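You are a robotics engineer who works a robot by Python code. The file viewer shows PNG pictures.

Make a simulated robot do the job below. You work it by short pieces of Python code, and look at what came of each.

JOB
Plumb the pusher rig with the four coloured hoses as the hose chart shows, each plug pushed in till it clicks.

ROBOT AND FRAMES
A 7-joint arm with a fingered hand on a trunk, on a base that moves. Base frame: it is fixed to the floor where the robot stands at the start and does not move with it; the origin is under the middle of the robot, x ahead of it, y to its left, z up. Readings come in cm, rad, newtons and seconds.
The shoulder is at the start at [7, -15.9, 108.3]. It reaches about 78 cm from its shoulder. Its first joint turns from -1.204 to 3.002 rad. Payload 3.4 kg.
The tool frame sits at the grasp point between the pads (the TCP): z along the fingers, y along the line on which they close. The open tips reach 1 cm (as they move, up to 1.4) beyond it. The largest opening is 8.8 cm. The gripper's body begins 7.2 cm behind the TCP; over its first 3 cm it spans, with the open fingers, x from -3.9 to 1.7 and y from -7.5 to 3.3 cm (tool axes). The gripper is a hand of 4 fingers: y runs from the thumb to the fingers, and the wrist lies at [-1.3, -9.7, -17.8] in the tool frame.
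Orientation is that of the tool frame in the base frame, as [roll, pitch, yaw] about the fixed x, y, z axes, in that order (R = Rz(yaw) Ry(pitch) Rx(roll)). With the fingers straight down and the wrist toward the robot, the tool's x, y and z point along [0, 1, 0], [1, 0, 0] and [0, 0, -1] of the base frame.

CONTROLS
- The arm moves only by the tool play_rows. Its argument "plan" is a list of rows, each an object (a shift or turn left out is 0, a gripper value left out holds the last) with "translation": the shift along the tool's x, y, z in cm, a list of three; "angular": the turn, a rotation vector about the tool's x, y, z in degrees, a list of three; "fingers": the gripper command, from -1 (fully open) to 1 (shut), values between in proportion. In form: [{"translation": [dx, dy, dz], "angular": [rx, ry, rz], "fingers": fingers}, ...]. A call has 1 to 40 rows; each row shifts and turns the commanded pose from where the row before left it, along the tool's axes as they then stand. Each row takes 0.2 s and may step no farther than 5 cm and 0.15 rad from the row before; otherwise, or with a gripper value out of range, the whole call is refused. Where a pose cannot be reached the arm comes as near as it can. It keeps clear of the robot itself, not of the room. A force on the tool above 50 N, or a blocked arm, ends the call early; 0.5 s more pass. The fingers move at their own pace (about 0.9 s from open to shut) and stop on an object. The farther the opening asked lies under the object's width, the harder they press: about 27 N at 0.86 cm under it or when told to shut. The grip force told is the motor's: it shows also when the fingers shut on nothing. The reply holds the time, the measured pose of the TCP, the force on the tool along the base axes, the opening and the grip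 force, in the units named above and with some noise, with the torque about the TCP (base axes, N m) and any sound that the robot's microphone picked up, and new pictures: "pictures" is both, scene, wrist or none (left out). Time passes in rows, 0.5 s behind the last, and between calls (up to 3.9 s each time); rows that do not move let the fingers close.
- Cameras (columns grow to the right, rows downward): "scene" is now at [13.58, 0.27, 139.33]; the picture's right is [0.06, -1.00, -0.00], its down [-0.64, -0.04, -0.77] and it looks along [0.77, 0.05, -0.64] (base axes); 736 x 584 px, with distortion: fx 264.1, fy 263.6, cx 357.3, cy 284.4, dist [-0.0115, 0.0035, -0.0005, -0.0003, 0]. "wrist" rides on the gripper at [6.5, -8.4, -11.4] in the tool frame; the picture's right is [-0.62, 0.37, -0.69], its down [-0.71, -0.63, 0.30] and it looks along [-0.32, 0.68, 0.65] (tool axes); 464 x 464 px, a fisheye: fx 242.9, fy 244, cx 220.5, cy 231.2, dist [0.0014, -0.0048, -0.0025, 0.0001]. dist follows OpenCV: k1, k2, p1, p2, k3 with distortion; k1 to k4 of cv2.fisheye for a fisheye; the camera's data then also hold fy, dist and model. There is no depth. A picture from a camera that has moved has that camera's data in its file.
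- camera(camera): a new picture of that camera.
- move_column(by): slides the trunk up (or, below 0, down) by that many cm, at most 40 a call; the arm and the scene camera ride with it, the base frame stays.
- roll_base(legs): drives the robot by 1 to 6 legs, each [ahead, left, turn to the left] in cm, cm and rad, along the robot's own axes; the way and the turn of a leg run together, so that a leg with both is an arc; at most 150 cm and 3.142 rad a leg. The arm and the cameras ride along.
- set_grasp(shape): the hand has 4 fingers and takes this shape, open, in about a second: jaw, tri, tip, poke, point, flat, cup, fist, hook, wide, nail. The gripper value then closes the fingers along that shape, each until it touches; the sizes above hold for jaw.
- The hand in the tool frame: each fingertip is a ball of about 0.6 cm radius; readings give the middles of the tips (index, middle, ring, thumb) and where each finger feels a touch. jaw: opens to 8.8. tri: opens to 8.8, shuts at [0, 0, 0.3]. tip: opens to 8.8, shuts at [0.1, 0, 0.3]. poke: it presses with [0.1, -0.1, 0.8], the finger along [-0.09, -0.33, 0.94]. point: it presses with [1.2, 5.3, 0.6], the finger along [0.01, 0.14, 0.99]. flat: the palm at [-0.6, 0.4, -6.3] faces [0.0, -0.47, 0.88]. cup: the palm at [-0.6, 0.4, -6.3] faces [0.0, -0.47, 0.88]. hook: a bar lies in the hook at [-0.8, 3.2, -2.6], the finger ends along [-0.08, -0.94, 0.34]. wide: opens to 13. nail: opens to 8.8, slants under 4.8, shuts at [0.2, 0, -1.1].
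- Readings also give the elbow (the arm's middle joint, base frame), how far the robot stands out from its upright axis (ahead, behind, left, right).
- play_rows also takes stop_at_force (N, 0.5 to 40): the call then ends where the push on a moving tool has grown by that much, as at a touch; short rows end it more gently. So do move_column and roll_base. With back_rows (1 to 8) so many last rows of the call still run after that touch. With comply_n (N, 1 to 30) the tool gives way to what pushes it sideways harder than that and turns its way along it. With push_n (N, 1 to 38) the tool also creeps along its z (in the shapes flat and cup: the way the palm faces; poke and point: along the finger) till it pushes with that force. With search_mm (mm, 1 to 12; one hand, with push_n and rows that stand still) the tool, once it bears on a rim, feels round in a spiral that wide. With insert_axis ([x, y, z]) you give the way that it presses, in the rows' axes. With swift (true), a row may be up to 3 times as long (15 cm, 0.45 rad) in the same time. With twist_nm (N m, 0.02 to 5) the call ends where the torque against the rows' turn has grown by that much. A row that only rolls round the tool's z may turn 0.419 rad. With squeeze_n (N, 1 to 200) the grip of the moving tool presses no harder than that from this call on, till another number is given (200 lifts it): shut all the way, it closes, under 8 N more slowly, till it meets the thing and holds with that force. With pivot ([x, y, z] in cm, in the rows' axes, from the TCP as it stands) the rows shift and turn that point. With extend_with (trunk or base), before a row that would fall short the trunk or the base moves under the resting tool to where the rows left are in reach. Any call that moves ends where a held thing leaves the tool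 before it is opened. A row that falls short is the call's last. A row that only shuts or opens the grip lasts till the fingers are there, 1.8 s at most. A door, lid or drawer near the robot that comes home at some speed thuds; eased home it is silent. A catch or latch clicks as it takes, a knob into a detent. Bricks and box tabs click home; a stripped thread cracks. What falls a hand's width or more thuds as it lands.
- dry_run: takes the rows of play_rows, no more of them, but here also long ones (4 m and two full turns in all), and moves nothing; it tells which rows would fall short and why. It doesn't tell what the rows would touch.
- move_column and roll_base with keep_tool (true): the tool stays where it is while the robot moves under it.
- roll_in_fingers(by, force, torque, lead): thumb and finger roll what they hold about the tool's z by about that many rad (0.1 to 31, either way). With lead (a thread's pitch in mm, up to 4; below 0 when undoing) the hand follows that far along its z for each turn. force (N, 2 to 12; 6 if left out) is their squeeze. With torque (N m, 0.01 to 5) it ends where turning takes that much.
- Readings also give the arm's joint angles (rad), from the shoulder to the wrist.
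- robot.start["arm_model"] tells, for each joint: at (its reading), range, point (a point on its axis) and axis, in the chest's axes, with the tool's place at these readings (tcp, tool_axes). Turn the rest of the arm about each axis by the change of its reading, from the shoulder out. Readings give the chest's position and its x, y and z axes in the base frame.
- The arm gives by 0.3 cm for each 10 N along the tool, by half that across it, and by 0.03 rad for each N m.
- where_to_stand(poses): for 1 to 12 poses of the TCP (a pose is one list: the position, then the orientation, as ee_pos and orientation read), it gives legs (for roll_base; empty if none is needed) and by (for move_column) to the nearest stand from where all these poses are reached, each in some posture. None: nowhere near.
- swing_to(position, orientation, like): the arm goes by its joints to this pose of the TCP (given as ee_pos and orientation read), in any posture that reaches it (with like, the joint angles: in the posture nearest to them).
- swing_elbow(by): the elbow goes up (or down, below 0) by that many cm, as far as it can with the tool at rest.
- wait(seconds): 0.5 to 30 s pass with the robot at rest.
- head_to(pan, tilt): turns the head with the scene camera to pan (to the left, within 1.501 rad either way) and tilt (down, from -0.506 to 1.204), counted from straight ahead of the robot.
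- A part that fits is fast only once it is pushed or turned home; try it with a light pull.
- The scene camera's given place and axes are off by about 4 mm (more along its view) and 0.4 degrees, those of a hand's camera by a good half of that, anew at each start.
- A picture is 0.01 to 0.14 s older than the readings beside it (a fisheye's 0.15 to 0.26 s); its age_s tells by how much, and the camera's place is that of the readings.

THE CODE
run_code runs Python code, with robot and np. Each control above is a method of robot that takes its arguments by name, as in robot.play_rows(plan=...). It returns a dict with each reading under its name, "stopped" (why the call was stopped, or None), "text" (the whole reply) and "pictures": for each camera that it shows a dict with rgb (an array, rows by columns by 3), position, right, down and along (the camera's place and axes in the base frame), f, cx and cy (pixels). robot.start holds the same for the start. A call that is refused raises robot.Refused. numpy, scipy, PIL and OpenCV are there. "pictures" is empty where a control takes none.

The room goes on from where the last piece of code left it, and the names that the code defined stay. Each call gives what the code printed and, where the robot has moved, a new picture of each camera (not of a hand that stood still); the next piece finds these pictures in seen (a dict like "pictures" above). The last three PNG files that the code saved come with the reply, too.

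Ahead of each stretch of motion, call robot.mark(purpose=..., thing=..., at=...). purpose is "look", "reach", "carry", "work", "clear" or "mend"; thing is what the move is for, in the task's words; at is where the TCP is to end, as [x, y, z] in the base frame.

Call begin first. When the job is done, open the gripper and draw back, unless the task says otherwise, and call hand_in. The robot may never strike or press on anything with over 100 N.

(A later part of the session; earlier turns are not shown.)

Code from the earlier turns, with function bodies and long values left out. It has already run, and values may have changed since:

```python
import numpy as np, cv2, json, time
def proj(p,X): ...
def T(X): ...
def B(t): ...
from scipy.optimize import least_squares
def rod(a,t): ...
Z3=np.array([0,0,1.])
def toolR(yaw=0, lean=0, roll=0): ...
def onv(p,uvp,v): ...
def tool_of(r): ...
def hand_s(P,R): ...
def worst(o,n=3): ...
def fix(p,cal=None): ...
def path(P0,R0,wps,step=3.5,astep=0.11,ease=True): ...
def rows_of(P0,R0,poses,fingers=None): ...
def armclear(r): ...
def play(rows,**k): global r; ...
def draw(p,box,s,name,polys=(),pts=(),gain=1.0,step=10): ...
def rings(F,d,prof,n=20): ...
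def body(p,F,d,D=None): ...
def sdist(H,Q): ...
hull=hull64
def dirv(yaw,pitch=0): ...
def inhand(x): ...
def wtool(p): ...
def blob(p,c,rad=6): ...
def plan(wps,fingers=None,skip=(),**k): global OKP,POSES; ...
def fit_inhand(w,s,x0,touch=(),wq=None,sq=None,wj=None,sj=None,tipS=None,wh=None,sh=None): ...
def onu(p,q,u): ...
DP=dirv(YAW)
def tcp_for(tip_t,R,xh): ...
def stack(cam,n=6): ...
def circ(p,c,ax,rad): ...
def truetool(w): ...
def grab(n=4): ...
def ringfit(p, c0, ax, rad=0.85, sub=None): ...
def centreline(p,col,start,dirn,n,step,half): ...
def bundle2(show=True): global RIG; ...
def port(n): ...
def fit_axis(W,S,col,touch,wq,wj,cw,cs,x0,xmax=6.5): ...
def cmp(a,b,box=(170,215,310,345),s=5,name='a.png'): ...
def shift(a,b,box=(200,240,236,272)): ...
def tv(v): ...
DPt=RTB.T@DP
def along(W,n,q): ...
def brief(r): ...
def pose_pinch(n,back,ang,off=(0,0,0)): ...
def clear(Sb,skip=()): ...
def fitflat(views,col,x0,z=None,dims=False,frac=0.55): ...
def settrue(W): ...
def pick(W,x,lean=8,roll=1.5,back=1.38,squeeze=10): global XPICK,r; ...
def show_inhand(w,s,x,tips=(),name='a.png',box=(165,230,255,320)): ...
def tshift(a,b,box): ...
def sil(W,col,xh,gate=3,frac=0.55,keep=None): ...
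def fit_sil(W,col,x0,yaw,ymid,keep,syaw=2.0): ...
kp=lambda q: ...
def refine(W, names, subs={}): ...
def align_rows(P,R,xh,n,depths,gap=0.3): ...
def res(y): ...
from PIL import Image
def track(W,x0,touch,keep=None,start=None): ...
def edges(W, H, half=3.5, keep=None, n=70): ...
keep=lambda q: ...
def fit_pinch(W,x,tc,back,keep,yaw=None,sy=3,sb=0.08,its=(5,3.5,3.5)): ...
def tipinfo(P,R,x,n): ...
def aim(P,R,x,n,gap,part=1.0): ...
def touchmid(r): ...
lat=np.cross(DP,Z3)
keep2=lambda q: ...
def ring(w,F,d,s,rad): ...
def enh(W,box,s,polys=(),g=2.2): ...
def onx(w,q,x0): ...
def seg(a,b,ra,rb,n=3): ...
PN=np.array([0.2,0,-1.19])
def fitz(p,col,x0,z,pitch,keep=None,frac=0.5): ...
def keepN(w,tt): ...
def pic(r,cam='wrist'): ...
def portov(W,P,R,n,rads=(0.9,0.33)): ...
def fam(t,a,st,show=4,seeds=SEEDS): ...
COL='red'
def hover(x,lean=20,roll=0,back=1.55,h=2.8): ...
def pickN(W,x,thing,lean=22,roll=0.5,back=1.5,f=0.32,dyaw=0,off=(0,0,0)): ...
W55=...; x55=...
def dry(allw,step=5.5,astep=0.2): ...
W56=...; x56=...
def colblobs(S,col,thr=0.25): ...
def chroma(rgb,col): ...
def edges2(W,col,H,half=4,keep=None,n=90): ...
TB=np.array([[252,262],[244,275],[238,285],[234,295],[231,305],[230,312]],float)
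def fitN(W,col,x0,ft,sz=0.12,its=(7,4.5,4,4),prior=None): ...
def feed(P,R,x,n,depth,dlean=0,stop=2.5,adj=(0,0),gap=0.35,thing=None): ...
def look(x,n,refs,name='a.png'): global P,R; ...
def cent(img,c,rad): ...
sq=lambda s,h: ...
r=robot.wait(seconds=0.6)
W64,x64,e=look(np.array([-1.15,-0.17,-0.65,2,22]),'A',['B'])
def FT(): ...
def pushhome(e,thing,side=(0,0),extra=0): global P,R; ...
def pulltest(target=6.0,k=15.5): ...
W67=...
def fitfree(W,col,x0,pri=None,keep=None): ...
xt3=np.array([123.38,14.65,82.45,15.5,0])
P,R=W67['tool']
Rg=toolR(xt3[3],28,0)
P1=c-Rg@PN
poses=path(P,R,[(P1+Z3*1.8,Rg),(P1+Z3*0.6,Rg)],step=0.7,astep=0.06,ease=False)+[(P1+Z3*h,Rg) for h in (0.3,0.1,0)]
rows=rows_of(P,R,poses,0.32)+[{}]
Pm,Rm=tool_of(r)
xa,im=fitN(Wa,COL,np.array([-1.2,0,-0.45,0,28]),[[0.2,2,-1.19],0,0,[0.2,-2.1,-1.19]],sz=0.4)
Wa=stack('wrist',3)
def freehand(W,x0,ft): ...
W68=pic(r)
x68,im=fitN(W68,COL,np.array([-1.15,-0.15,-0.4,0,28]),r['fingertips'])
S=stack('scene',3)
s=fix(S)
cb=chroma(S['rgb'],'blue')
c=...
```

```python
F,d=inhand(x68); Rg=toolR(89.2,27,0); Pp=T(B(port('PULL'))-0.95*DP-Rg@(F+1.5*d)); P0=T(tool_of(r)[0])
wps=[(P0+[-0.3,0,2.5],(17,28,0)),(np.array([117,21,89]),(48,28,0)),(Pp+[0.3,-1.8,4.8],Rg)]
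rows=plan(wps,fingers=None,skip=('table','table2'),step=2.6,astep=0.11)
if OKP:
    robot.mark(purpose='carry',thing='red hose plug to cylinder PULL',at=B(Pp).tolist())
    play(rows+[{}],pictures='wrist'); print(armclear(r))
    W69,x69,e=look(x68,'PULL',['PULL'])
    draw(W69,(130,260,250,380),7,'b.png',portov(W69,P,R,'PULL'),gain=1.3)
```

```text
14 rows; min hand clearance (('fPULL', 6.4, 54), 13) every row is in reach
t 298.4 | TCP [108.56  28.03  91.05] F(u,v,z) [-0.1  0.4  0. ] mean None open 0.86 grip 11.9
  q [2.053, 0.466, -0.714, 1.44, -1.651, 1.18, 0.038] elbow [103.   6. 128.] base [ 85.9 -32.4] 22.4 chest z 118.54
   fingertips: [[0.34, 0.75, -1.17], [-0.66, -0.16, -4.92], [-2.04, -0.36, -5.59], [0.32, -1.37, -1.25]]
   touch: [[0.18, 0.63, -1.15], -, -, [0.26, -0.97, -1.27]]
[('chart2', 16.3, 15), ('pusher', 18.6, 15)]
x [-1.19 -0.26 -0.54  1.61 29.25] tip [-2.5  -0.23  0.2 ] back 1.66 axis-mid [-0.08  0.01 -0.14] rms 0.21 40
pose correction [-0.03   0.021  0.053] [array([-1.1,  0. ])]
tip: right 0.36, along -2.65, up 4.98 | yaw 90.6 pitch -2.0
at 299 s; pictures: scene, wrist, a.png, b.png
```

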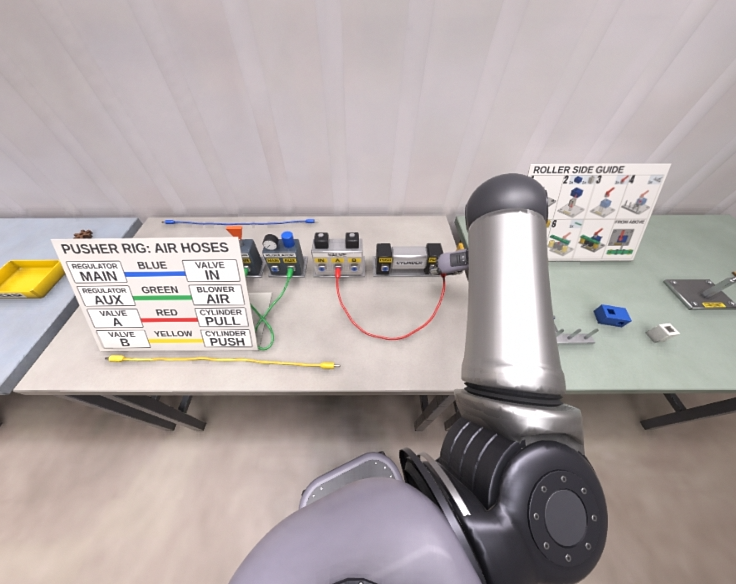

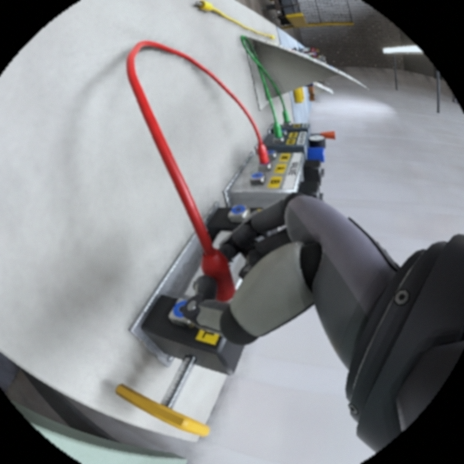

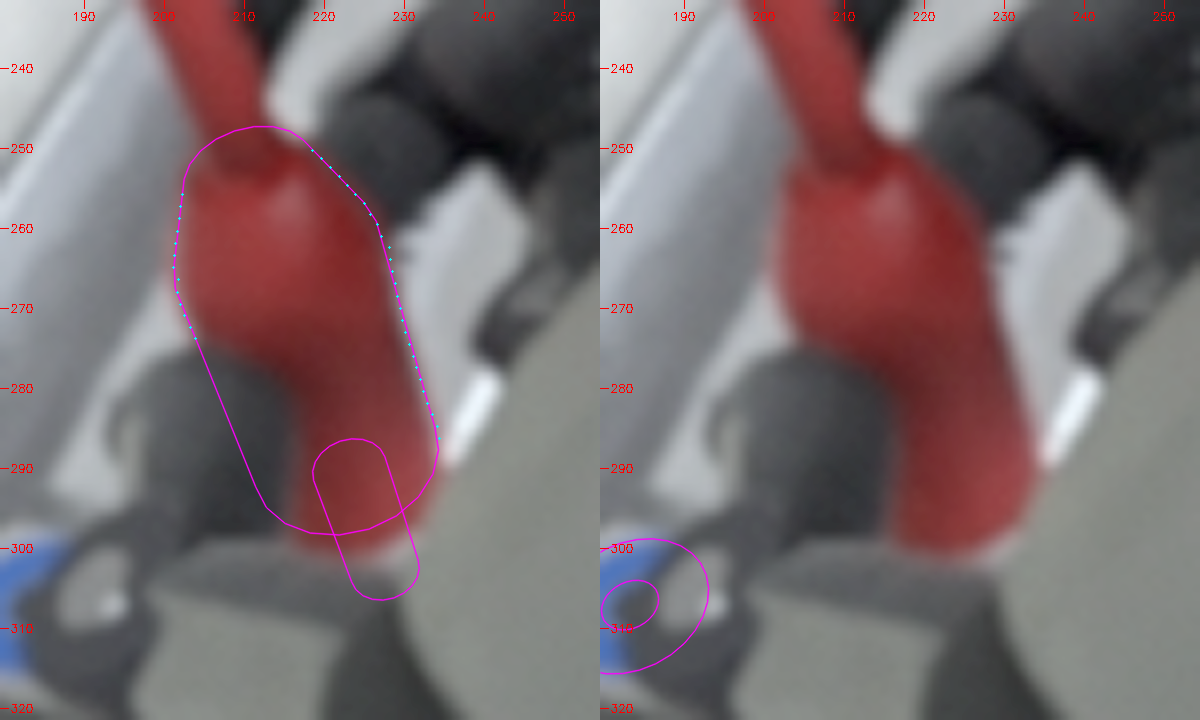

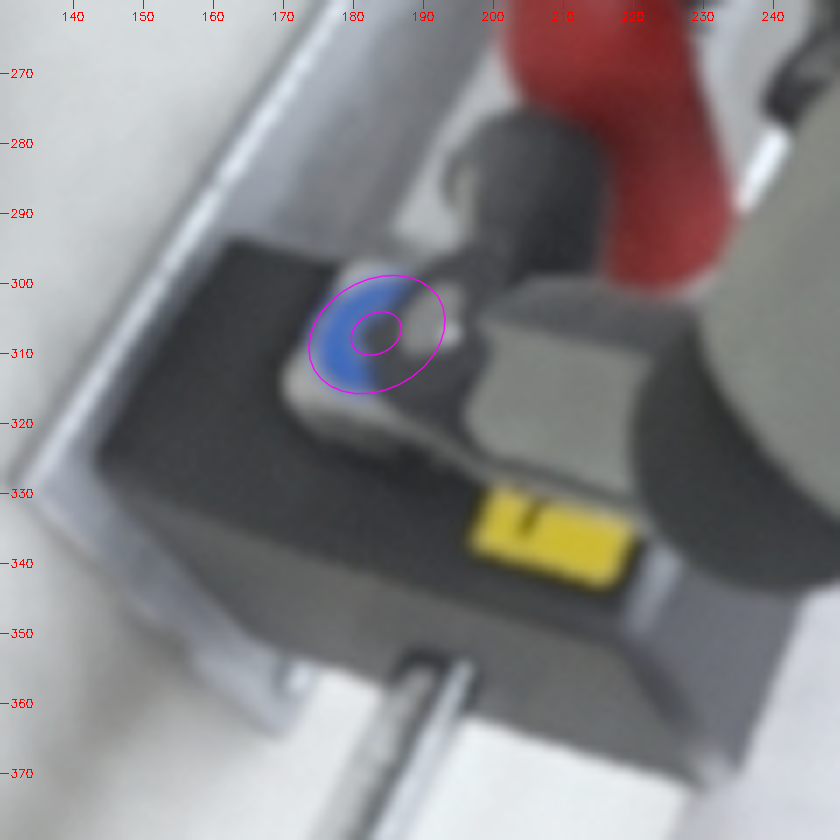

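```python
def keepN(w,tt):
    c=proj(w,np.array(tt,float))
    def k(q):
        a=c; b=c+np.array([-4,22]); t=np.clip(((q-a)@(b-a))/((b-a)@(b-a)),0,1); dd=np.linalg.norm(q-(a+t[:,None]*(b-a)),axis=1)
        return (dd>12.5)&((q[:,1]<c[1]+8)|((q[:,0]>218)&(q[:,1]<302)))
    return k
x69,im=fitN(W69,COL,np.array([-1.35,-0.4,-0.5,-6,24]),r['fingertips'])
P,R=refine(W69,['PULL'],{'PULL':lambda q:(q[:,0]<178.5)|((q[:,1]<301)&(q[:,0]<185))}); tipinfo(P,R,x69,'PULL')
Pn,Rn=aim(P,R,x69,'PULL',0.7,0.7)
ps=path(P,R,[(Pn-DP*0.6+Z3*1.2,Rn),(Pn,Rn)],step=1.3,astep=0.07); rows=rows_of(P,R,ps)+[{}]
txt=robot.dry_run(plan=rows)['text']; print(txt[:60],worst(clear(hand_s(Pn+DP*2.4,Rn),('table',)),2))
if txt.startswith('every'):
    play(rows,pictures='wrist'); W70=pic(r); x70,im2=fitN(W70,COL,x69,r['fingertips'])
    print('commanded'); tipinfo(Pn,Rn,x70,'PULL'); print('camera pose'); tipinfo(*W70['tool'],x70,'PULL'); print('reading'); tipinfo(*tool_of(r),x70,'PULL')
    Image.fromarray(np.hstack([im,im2,draw(W70,(180,232,255,322),8,None,portov(W70,Pn,Rn,'PULL'),gain=1.4)])).save('a.png')
```

```text
x [-1.32 -0.48 -0.62 -6.2  24.63] tip [-2.68 -0.63  0.  ] back 1.76 axis-mid [-0.06 -0.   -0.14] rms 0.23 48
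pose correction [-0.02   0.028  0.055] [array([-1.1, -0.2])]
tip: right 0.77, along -2.58, up 5.24 | yaw 83.6 pitch 2.6
every row is in reach
fingertips at the last pose, as now be [('fPULL', 0.8, 64), ('cyl', 1.3, 64)]
t 300.1 | TCP [107.97  29.92  85.79] F(u,v,z) [ 0.   0.  -0.8] mean None open 0.86 grip 12.6
  q [1.82, 0.522, -0.602, 1.182, -1.662, 1.201, 0.105] elbow [103.   7. 122.] base [ 85.9 -32.4] 22.4 chest z 118.54
   fingertips: [[0.34, 0.75, -1.17], [-0.66, -0.16, -4.92], [-2.04, -0.36, -5.59], [0.32, -1.37, -1.25]]
   touch: [[0.16, 0.56, -1.14], -, -, [0.36, -0.98, -1.2]]
x [-1.32 -0.49 -0.57 -6.6  25.82] tip [-2.66 -0.65  0.08] back 1.77 axis-mid [-0.06 -0.   -0.13] rms 0.21 49
commanded
tip: right 0.02, along -0.68, up -0.08 | yaw 87.2 pitch -0.4
camera pose
tip: right -0.01, along -0.75, up -0.16 | yaw 87.0 pitch -0.3
reading
tip: right -0.11, along -0.75, up -0.14 | yaw 87.0 pitch -0.3
at 300 s; pictures: scene, wrist, a.png
```

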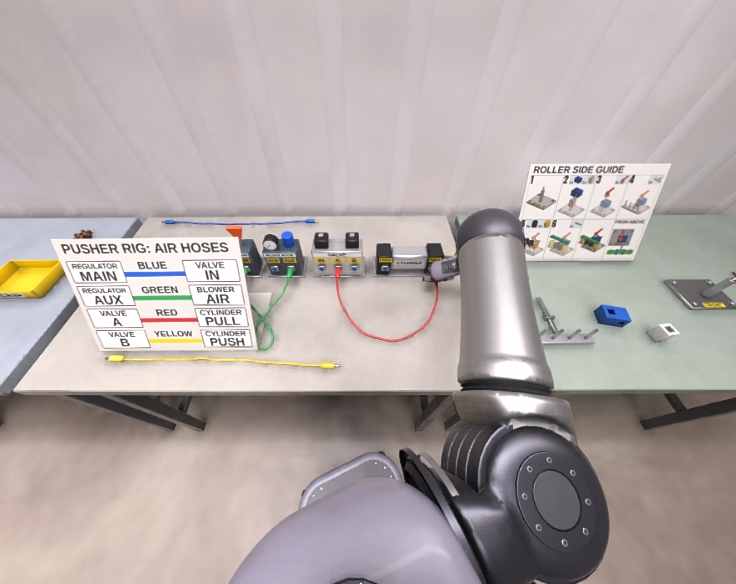

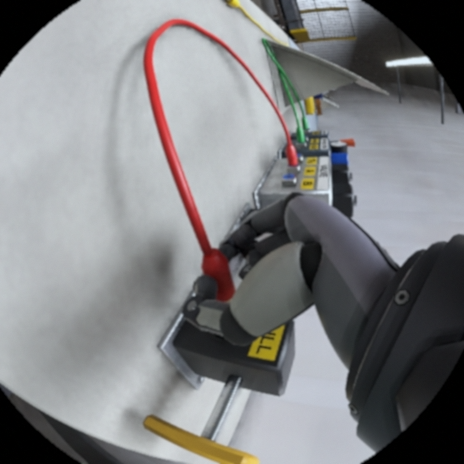

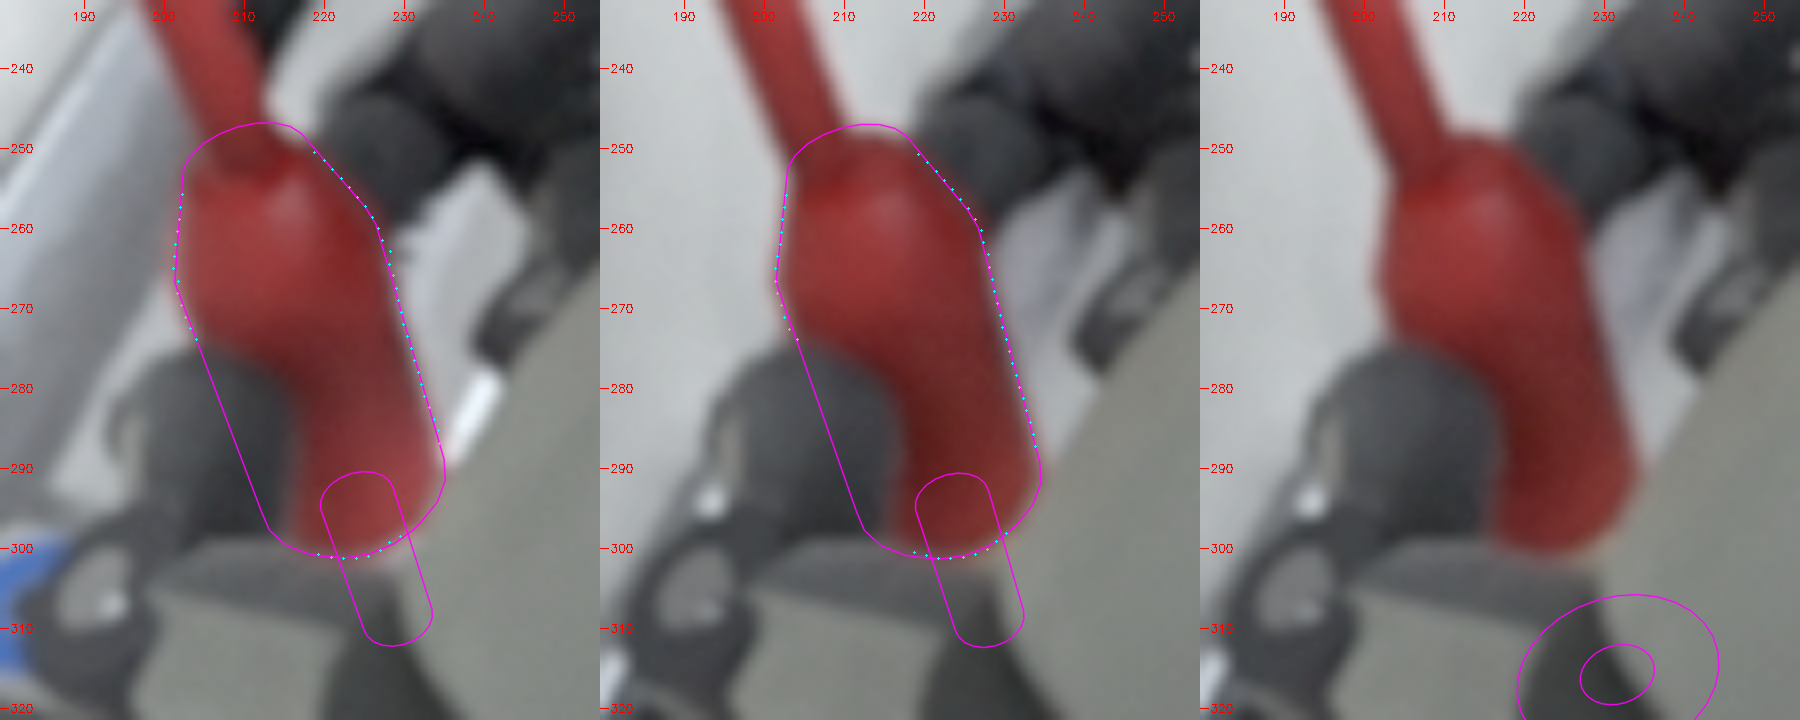

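```python
P,R=Pn-0.03*Z3-0.03*lat-0.04*DP,Rn
def feed(P,R,x,n,depth,dlean=0,stop=2.5,adj=(0,0),gap=0.3,thing=None):
    F,d=inhand(x); tip=F+1.5*d; Rn=rod(lat,np.radians(dlean))@R
    m=B(port(n))-0.1*DP+lat*adj[0]+Z3*adj[1]
    ss=np.r_[-gap,np.linspace(-gap+0.15,depth,int(np.ceil((depth+gap-0.15)/0.17))+1)]
    poses=[(m+s*DP-Rn@tip,Rn) for s in ss]
    print(worst(clear(hand_s(*poses[-1]),('table',)),3))
    rows=rows_of(P,R,poses)+[{},{}]
    txt=robot.dry_run(plan=rows)['text']
    if not txt.startswith('every'): print(txt); return False
    robot.mark(purpose='work',thing=thing or f'{COL} plug into port {n}',at=poses[-1][0].tolist())
    play(rows,stop_at_force=stop,pictures='wrist'); return True
feed(P,R,x70,'PULL',1.05,stop=4.5,thing='red plug into cylinder PULL')
W71,x71,e=look(x70,'PULL',[])
```

```text
[('fPULL', 1.1, 64), ('cyl', 1.9, 64), ('pusher', 5.7, 42)]
t 302.0 | TCP [108.13  30.71  85.84] F(u,v,z) [-0.6 -3.8  0.2] mean None open 0.91 grip 12.0
  q [1.794, 0.527, -0.597, 1.124, -1.663, 1.208, 0.143] elbow [103.   8. 122.] base [ 85.9 -32.4] 22.4 chest z 118.54
   fingertips: [[0.34, 0.75, -1.17], [-0.66, -0.16, -4.92], [-2.04, -0.36, -5.59], [0.33, -1.29, -1.2]]
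   touch: [[0.36, 0.51, -1.16], -, -, [0.27, -1.0, -1.27]]
   stopped in row 7: the force on the tool changed by as much as was asked; the commanded pose now lies on the row's line, as far along as the tool got
x [-1.31 -0.46 -0.63 -6.64 24.37] tip [-2.67 -0.62 -0.02] back 1.74 axis-mid [-0.07 -0.01 -0.16] rms 0.23 48
tip: right 0.00, along 0.10, up 0.06 | yaw 86.9 pitch 1.2
at 302 s; pictures: scene, wrist, a.png
```

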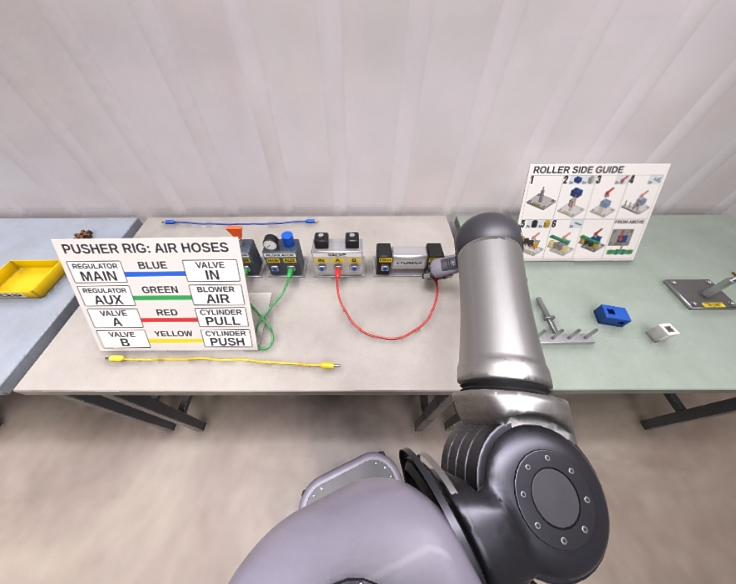

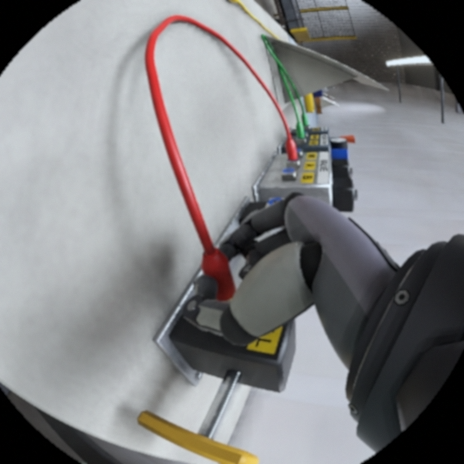

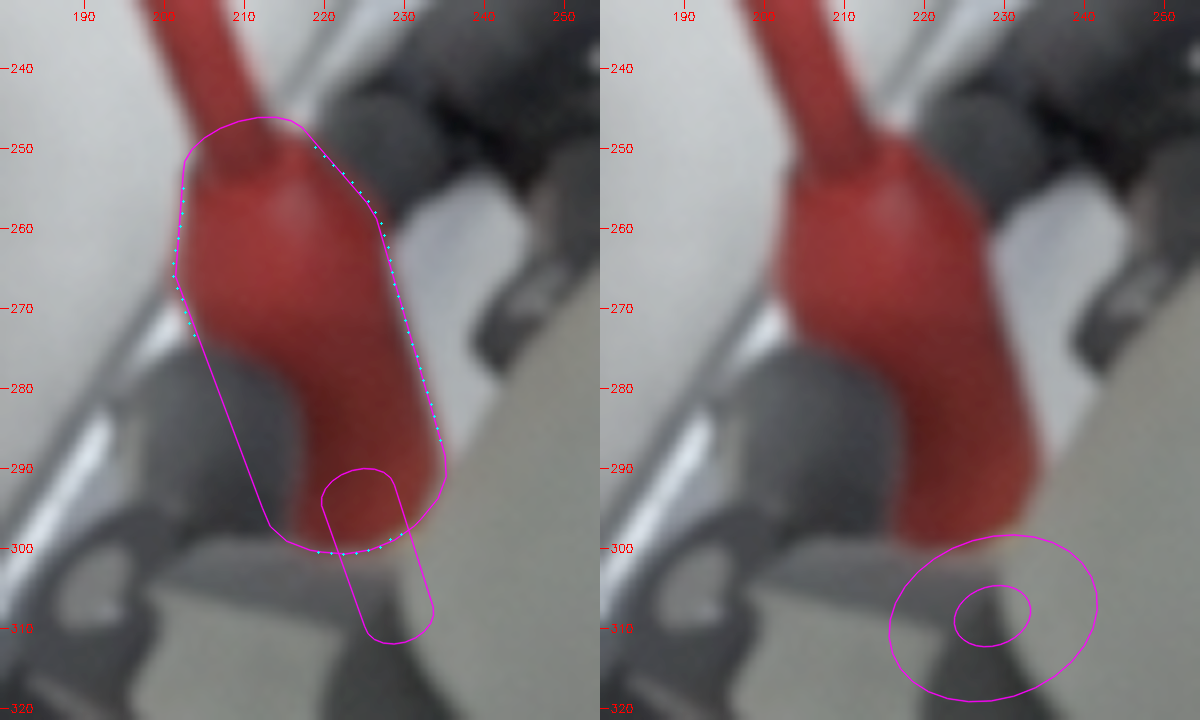

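```python
S71=stack('scene',5); s=fix(S71)
axp=proj(s,B(port('PULL'))-np.linspace(0,9,91)[:,None]*DP)
F,d=inhand(x71); pl=proj(s,P+(F-np.linspace(-1.5,6,76)[:,None]*d)@R.T)
Image.fromarray(np.hstack([draw(S71,(415,250,455,300),18,None,[axp,hull(s,rings(B(port('PULL')),DP,[(0,0.9)],30)),body(s,P+R@F,R@d)],gain=1.4),draw(S71,(415,250,455,300),18,None,gain=1.4)])).save('a.png')
cr=chroma(S71['rgb'],'red')
for y in range(274,292,1):
    v=np.clip(cr[y,428:446]-8,0,None); xc=(v*np.arange(428,446)).sum()/max(v.sum(),1)
    print(y,round(xc,2),'axis',np.interp(y,axp[:,1],axp[:,0]).round(2),'fit',np.interp(y,pl[:,1],pl[:,0]).round(2),round(v.sum()))
cb=chroma(S71['rgb'],'blue')
for n in ('IN','B','PUSH'):
    pq=proj(s,B(port(n))); c=cent(cb,pq,4); print(n,(c-pq).round(2))
```

```text
274 214.0 axis 434.75 fit 434.48 0
275 428.0 axis 434.99 fit 434.66 1
276 434.13 axis 435.23 fit 434.84 23
277 434.57 axis 435.48 fit 435.02 99
278 434.75 axis 435.72 fit 435.2 182
279 435.25 axis 435.96 fit 435.38 227
280 435.89 axis 436.2 fit 435.56 219
281 436.54 axis 436.45 fit 435.74 181
282 437.07 axis 436.69 fit 435.92 153
283 437.54 axis 436.93 fit 436.1 153
284 437.42 axis 437.17 fit 436.27 173
285 437.36 axis 437.41 fit 436.45 208
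286 437.21 axis 437.66 fit 436.63 246
287 437.11 axis 437.9 fit 436.81 276
288 437.08 axis 438.14 fit 436.99 303
289 436.96 axis 438.38 fit 437.01 326
290 436.85 axis 438.63 fit 437.01 346
291 436.78 axis 438.87 fit 437.01 355
IN [-0.08 -0.26]
B [ 0.01 -0.3 ]
PUSH [ 0.12 -0.09]
at 302 s; pictures: a.png
```

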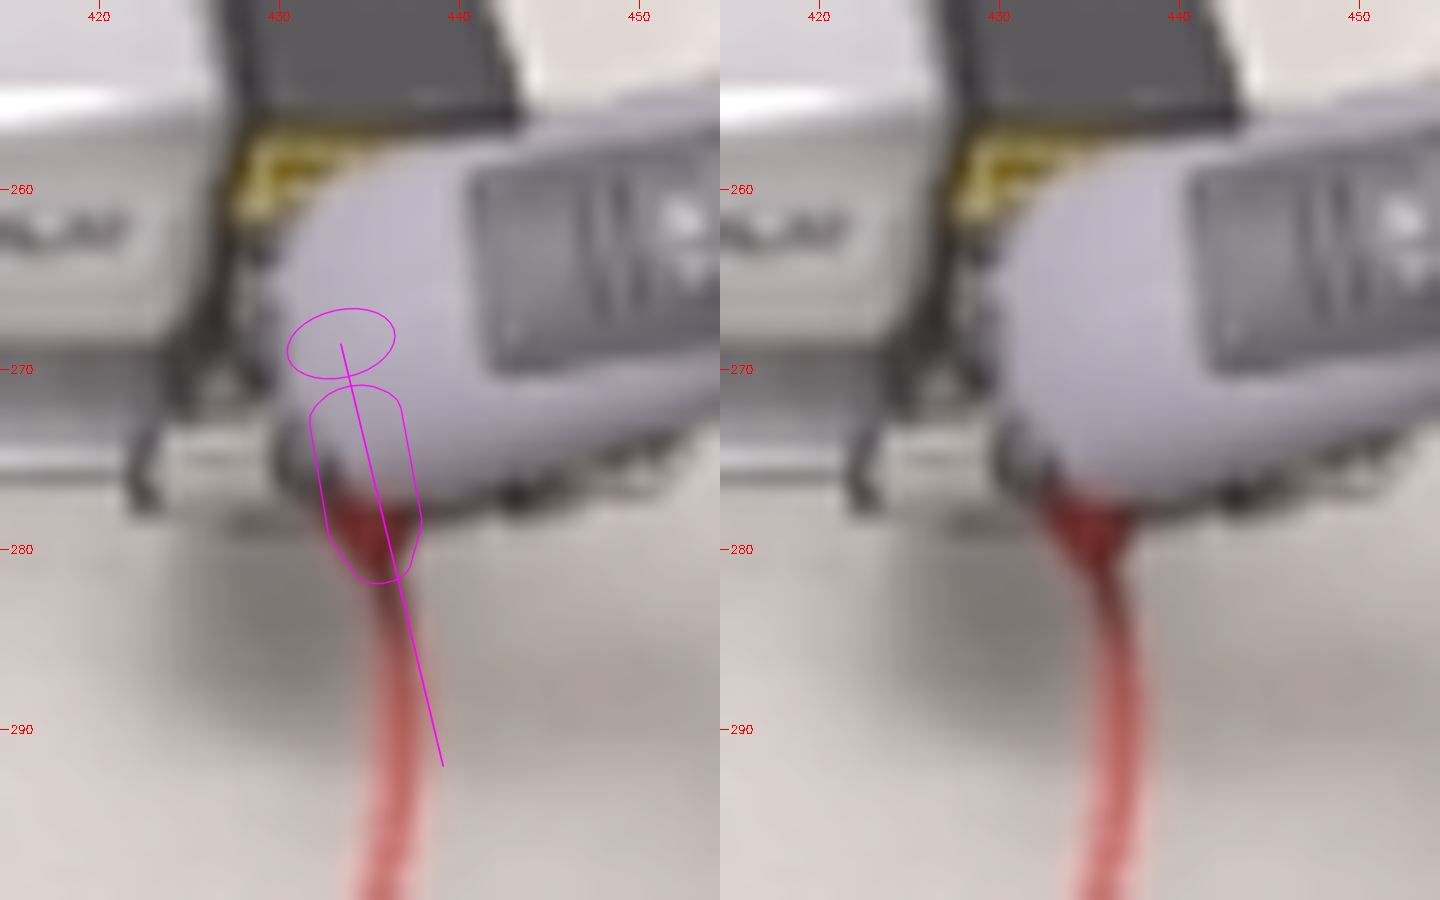

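```python
play([{'translation':tv([0.04,0.13,0])} for _ in range(3)]+[{},{}],stop_at_force=3.2,pictures='wrist')
W72,x72,e=look(x71,'PULL',[]); tipinfo(*tool_of(r),x72,'PULL'); print(tshift(W71,W72,(250,335,290,370)),tshift(W71,W72,(150,320,200,380)))
```

```text
t 303.4 | TCP [108.11  30.72  85.89] F(u,v,z) [-0.7 -2.5 -0.8] mean None open 0.92 grip 12.0
  q [1.789, 0.529, -0.597, 1.119, -1.662, 1.208, 0.141] elbow [103.   8. 121.] base [ 85.9 -32.4] 22.4 chest z 118.44
   fingertips: [[0.34, 0.75, -1.17], [-0.66, -0.16, -4.92], [-2.04, -0.36, -5.59], [0.33, -1.29, -1.2]]
   touch: [[0.35, 0.45, -1.27], -, -, [0.32, -1.04, -1.21]]
   stopped in row 4: the force on the tool changed by as much as was asked; the commanded pose now lies on the row's line, as far along as the tool got
x [-1.35 -0.42 -0.72 -5.33 22.05] tip [-2.73 -0.55 -0.16] back 1.74 axis-mid [-0.08 -0.   -0.19] rms 0.24 47
tip: right 0.07, along 0.06, up 0.20 | yaw 87.9 pitch 3.5
tip: right -0.07, along 0.01, up 0.21 | yaw 88.0 pitch 3.5
[ 2.542 -0.714] [1.69  0.126]
at 303 s; pictures: scene, wrist, a.png
```

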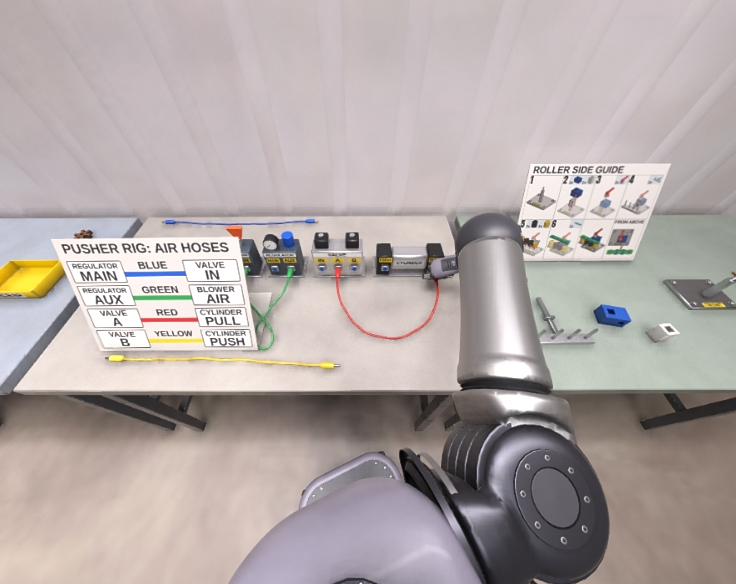

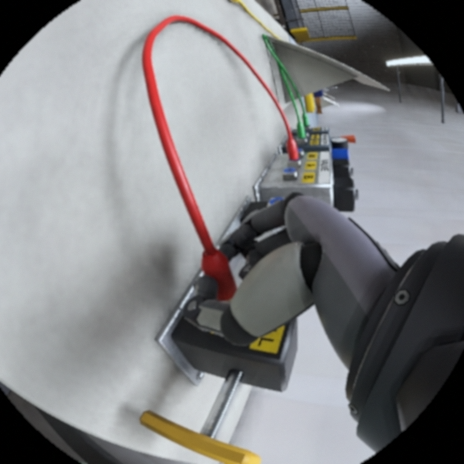

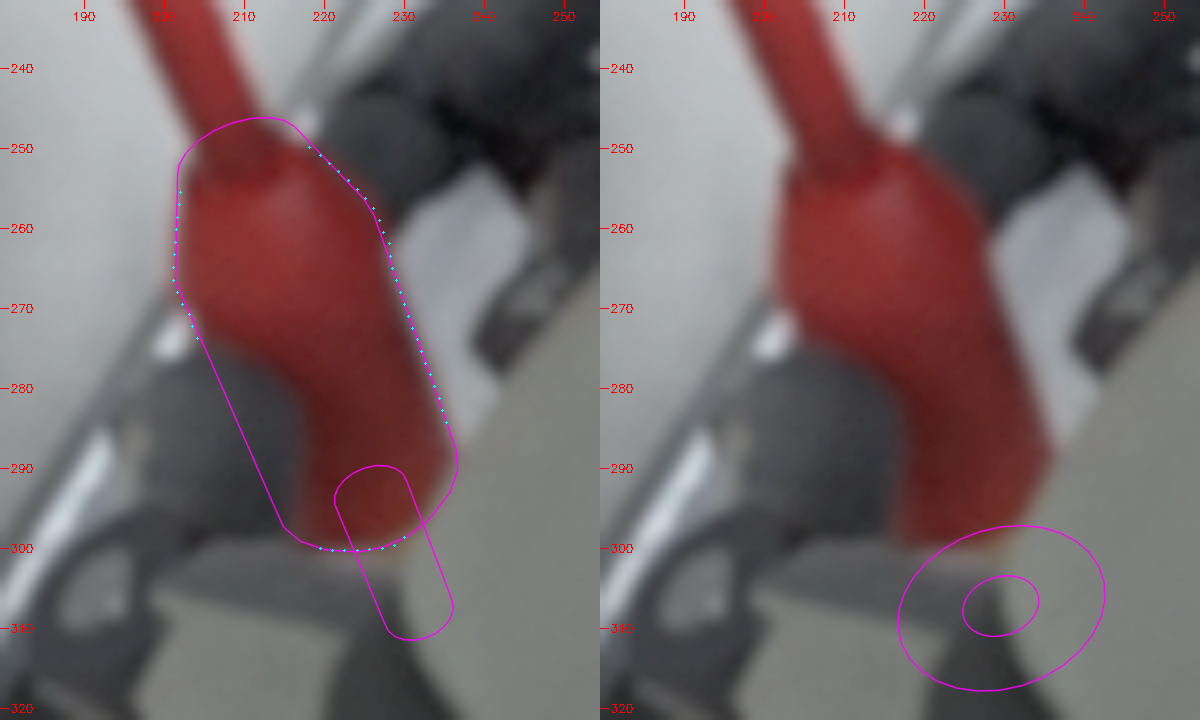

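```python
W72=stack('wrist',3); W72['tool']=truetool(W72)
A_=draw(W69,(125,280,245,380),7,None,gain=1.5); B_=draw(W72,(150,295,310,409),6,None,gain=1.5)
Image.fromarray(A_).save('a.png'); Image.fromarray(B_).save('b.png')
```

```text
at 303 s; pictures: a.png, b.png
```

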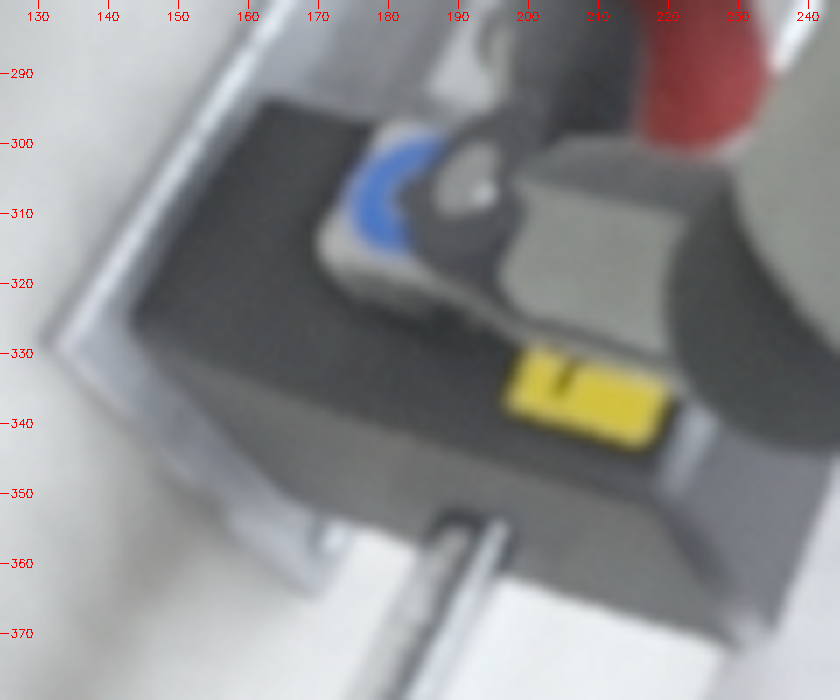

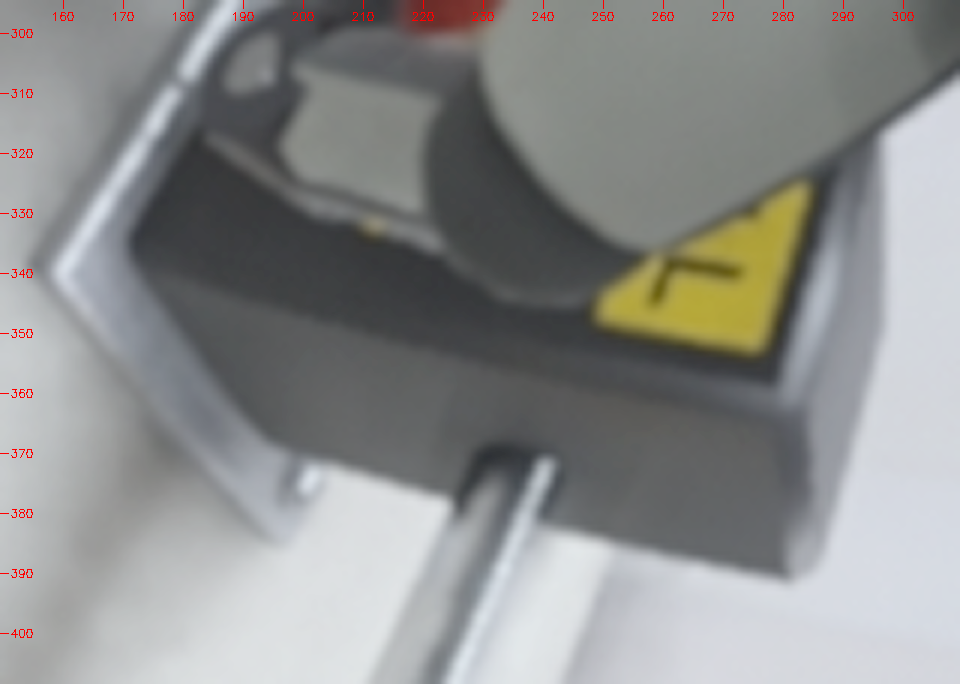

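```python
f69=[(196.2,338.0),(217.0,344.0),(143,325)]; f72=[(248.2,348.0),(277.0,353.8),(171,334.5)]
p69,p72=fix(W69),fix(W72)
c69=ringfit(W69,B(port('PULL')),DP,0.9,lambda q:(q[:,0]<178.5)|((q[:,1]<301)&(q[:,0]<185)))[0]; print(c69)
x72,im=fitN(W72,COL,x72,r['fingertips']); P,R=W72['tool']; F,d=inhand(x72); tipw=T(P+R@(F+1.5*d)); print('tip',tipw)
for vp in (32.9,33.1,33.23,33.4):
    col=onv(p69,c69,vp); a=np.array([onv(p69,q,vp+1.5) for q in f69]); b=np.array([onv(p72,q,vp+1.5) for q in f72])
    print(vp,'collar',col.round(2),'diffs',(b-a)[:,[0,2]].round(2).tolist(),'-> tip-hole',(tipw-(col+(b-a)[:2].mean(0))).round(2),'label rel',(a[:2]-col)[:,[0,2]].round(2).tolist(),'cap z',a[2,2].round(2),b[2,2].round(2))
draw(Wa,(285,60,355,115),12,'a.png',gain=1.2);
```

```text
[182.914 306.926]
x [-1.35 -0.43 -0.72 -5.4  22.2 ] tip [-2.73 -0.56 -0.15] back 1.74 axis-mid [-0.08 -0.01 -0.19] rms 0.23 47
tip [108.702  33.186  87.248]
32.9 collar [108.79  32.9   87.13] diffs [[0.16, 0.14], [0.17, 0.12], [0.21, 0.01]] -> tip-hole [-0.26  0.29 -0.01] label rel [[1.82, 1.65], [1.84, 3.58]] cap z 83.09 83.1
33.1 collar [108.69  33.1   86.99] diffs [[0.14, 0.19], [0.15, 0.17], [0.2, 0.04]] -> tip-hole [-0.14  0.09  0.08] label rel [[1.85, 1.68], [1.87, 3.63]] cap z 82.92 82.96
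33.23 collar [108.63  33.23  86.9 ] diffs [[0.13, 0.22], [0.14, 0.2], [0.19, 0.05]] -> tip-hole [-0.06 -0.04  0.14] label rel [[1.87, 1.7], [1.89, 3.67]] cap z 82.81 82.86
33.4 collar [108.54  33.4   86.78] diffs [[0.11, 0.25], [0.13, 0.24], [0.17, 0.07]] -> tip-hole [ 0.04 -0.21  0.22] label rel [[1.89, 1.72], [1.91, 3.71]] cap z 82.66 82.73
at 303 s; pictures: a.png
```

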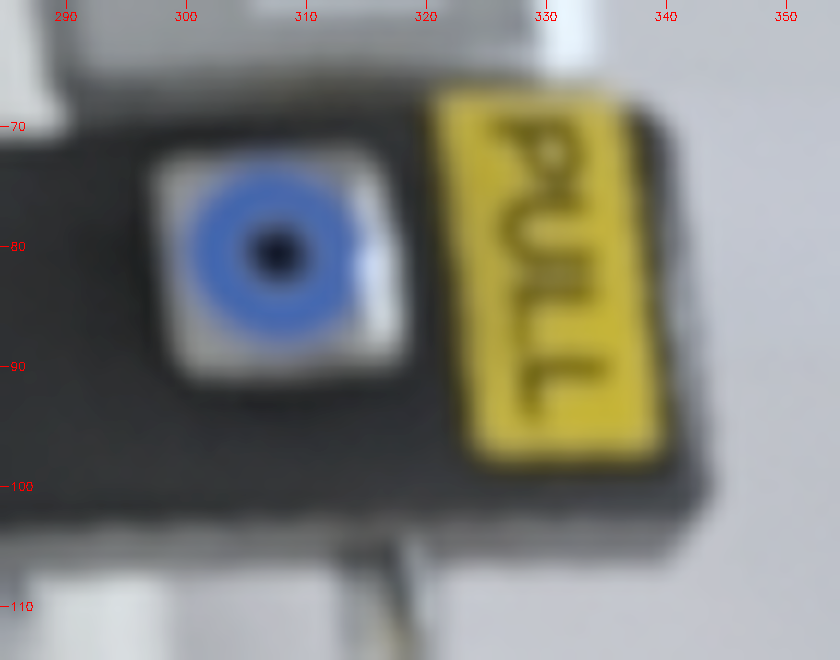

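```python
pa=fix(Wa); ca=ringfit(Wa,B(port('PULL')),DP,0.9)[0]; print(ca)
for prot in (1.3,1.5):
  for vp in (33.0,33.15):
    col=onv(pa,ca,vp); L=np.array([onv(pa,q,vp+prot) for q in [(320.5,66.8),(336.5,67.8),(340,97.7),(324,98.3)]])-col
    hw=(L[2:,0].mean()-L[:2,0].mean())/2
    b=np.array([onv(p72,q,vp+prot) for q in f72[:2]])
    hole=np.array([b[:,0].mean()-hw-0.014*prot,vp,(b[0,2]-L[[0,3],2].mean()+b[1,2]-L[[1,2],2].mean())/2])
    print(prot,vp,'label centre u %.2f hw %.2f z %.2f %.2f'%(L[:,0].mean(),hw,L[[0,3],2].mean(),L[[1,2],2].mean()),'h72 %.2f'%(b[1,2]-b[0,2]),'tip-hole',(tipw-hole).round(2))
```

```text
[307.42   80.633]
1.3 33.0 label centre u 0.07 hw 1.94 z 1.72 3.67 h72 1.90 tip-hole [-0.17  0.19  0.04]
1.3 33.15 label centre u 0.07 hw 1.95 z 1.73 3.69 h72 1.92 tip-hole [-0.09  0.04  0.1 ]
1.5 33.0 label centre u 0.03 hw 1.96 z 1.72 3.68 h72 1.92 tip-hole [-0.06  0.19  0.1 ]
1.5 33.15 label centre u 0.03 hw 1.97 z 1.73 3.70 h72 1.94 tip-hole [0.01 0.04 0.15]
at 303 s; pictures: none, as the robot has not moved
```

```python
rows=[{'translation':tv(v)} for v in ([0,-0.25,0],[0.04,-0.15,-0.1],[0.05,0,-0.13],[0,0.15,0],[0,0.15,0],[0,0.15,0],[0,0.15,0],[0,0.15,0.02],[0,0.15,0.03],[0,0.15,0.03])]+[{},{}]
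play(rows[:3]+[{}])
play(rows[3:],stop_at_force=4.5,pictures='wrist')
W73,x73,e=look(x72,'PULL',[]); tipinfo(*tool_of(r),x73,'PULL'); print(tshift(W72,W73,(250,335,290,370)))
```

```text
t 305.3 | TCP [108.28  30.49  85.51] F(u,v,z) [-0.3  0.2 -0.5] mean None open 0.9 grip 11.8
  q [1.796, 0.529, -0.599, 1.138, -1.66, 1.208, 0.126] elbow [104.   7. 122.] base [ 85.9 -32.4] 22.4 chest z 118.67
   fingertips: [[0.34, 0.75, -1.17], [-0.66, -0.16, -4.92], [-2.04, -0.36, -5.59], [0.2, -1.32, -1.21]]
   touch: [[0.16, 0.61, -1.17], -, -, [0.19, -0.88, -1.18]]
t 306.9 | TCP [108.3   30.72  85.71] F(u,v,z) [-0.3 -1.7 -0.5] mean None open 0.92 grip 11.9
  q [1.787, 0.531, -0.597, 1.119, -1.66, 1.21, 0.138] elbow [104.   8. 121.] base [ 85.9 -32.4] 22.4 chest z 118.67
   fingertips: [[0.34, 0.75, -1.17], [-0.66, -0.16, -4.92], [-2.04, -0.36, -5.59], [0.28, -1.28, -1.16]]
   touch: [[0.25, 0.55, -1.15], -, -, [0.23, -1.04, -1.11]]
   stopped in row 6: the force on the tool changed by as much as was asked; the commanded pose now lies on the row's line, as far along as the tool got
x [-1.35 -0.42 -0.62 -5.46 24.94] tip [-2.7  -0.55  0.01] back 1.74 axis-mid [-0.09 -0.   -0.19] rms 0.19 47
tip: right 0.16, along 0.19, up -0.21 | yaw 88.0 pitch 0.6
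tip: right 0.11, along 0.06, up -0.14 | yaw 88.0 pitch 0.6
[ 1.775 -0.697]
at 307 s; pictures: scene, wrist, a.png
```

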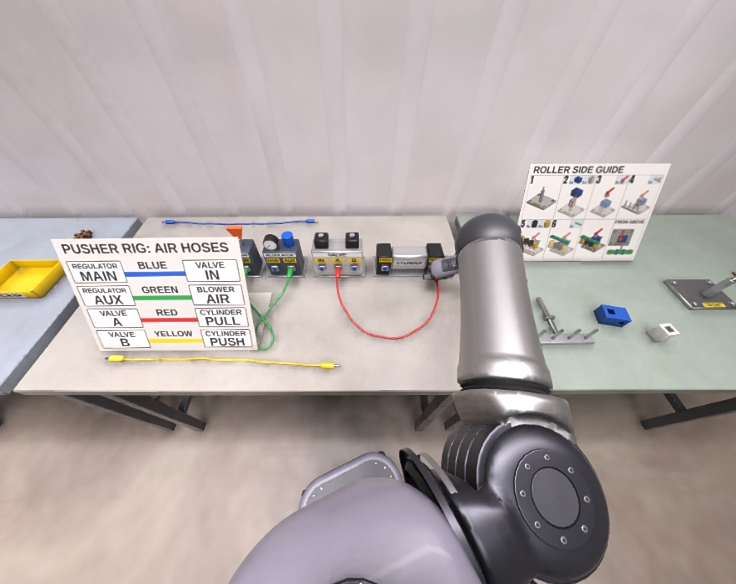

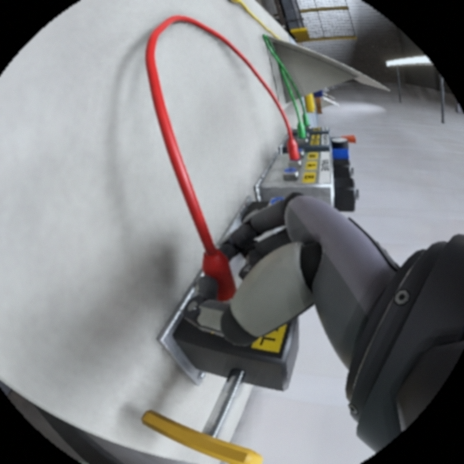

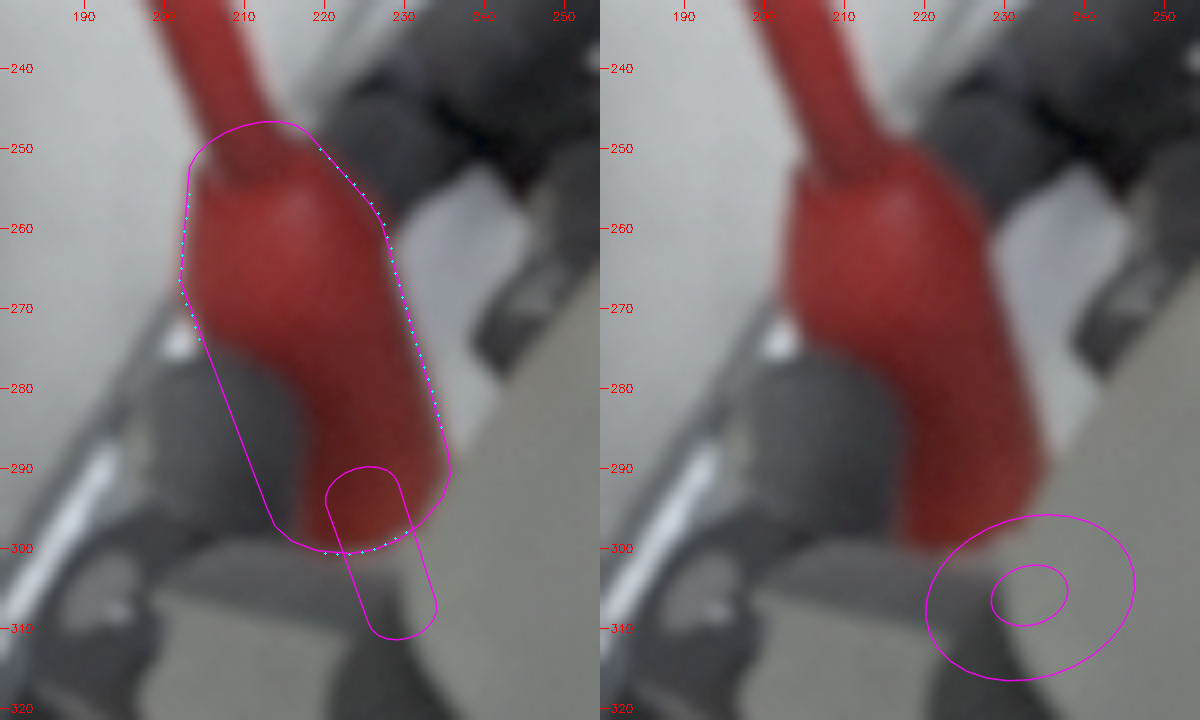

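```python
rows=[{'translation':tv([-0.006,0,0.05])} for _ in range(7)]+[{},{},{}]
try:
    play(rows,push_n=2,insert_axis=tv(DPt),pictures='wrist')
    W74,x74,e=look(x73,'PULL',[]); tipinfo(*tool_of(r),x74,'PULL'); print(tshift(W73,W74,(250,335,290,370)))
except robot.Refused as ex: print(ex)
```

```text
t 309.2 | TCP [108.37  30.77  85.86] F(u,v,z) [-0.  -2.5 -0.4] mean [ 0.2 -2.3 -0.4] open 0.91 grip 12.0
  q [1.794, 0.529, -0.602, 1.124, -1.662, 1.211, 0.141] elbow [104.   8. 121.] base [ 85.9 -32.4] 22.4 chest z 118.67
   fingertips: [[0.34, 0.75, -1.17], [-0.66, -0.16, -4.92], [-2.04, -0.36, -5.59], [0.28, -1.28, -1.16]]
   touch: [[0.28, 0.52, -1.21], -, -, [0.16, -0.99, -1.17]]
x [-1.31 -0.43 -0.49 -6.28 28.61] tip [-2.62 -0.57  0.23] back 1.75 axis-mid [-0.09  0.   -0.16] rms 0.18 48
tip: right -0.02, along 0.10, up -0.11 | yaw 87.3 pitch -3.1
tip: right 0.19, along 0.13, up -0.22 | yaw 87.4 pitch -3.0
[-4.494  0.477]
at 309 s; pictures: scene, wrist, a.png
```

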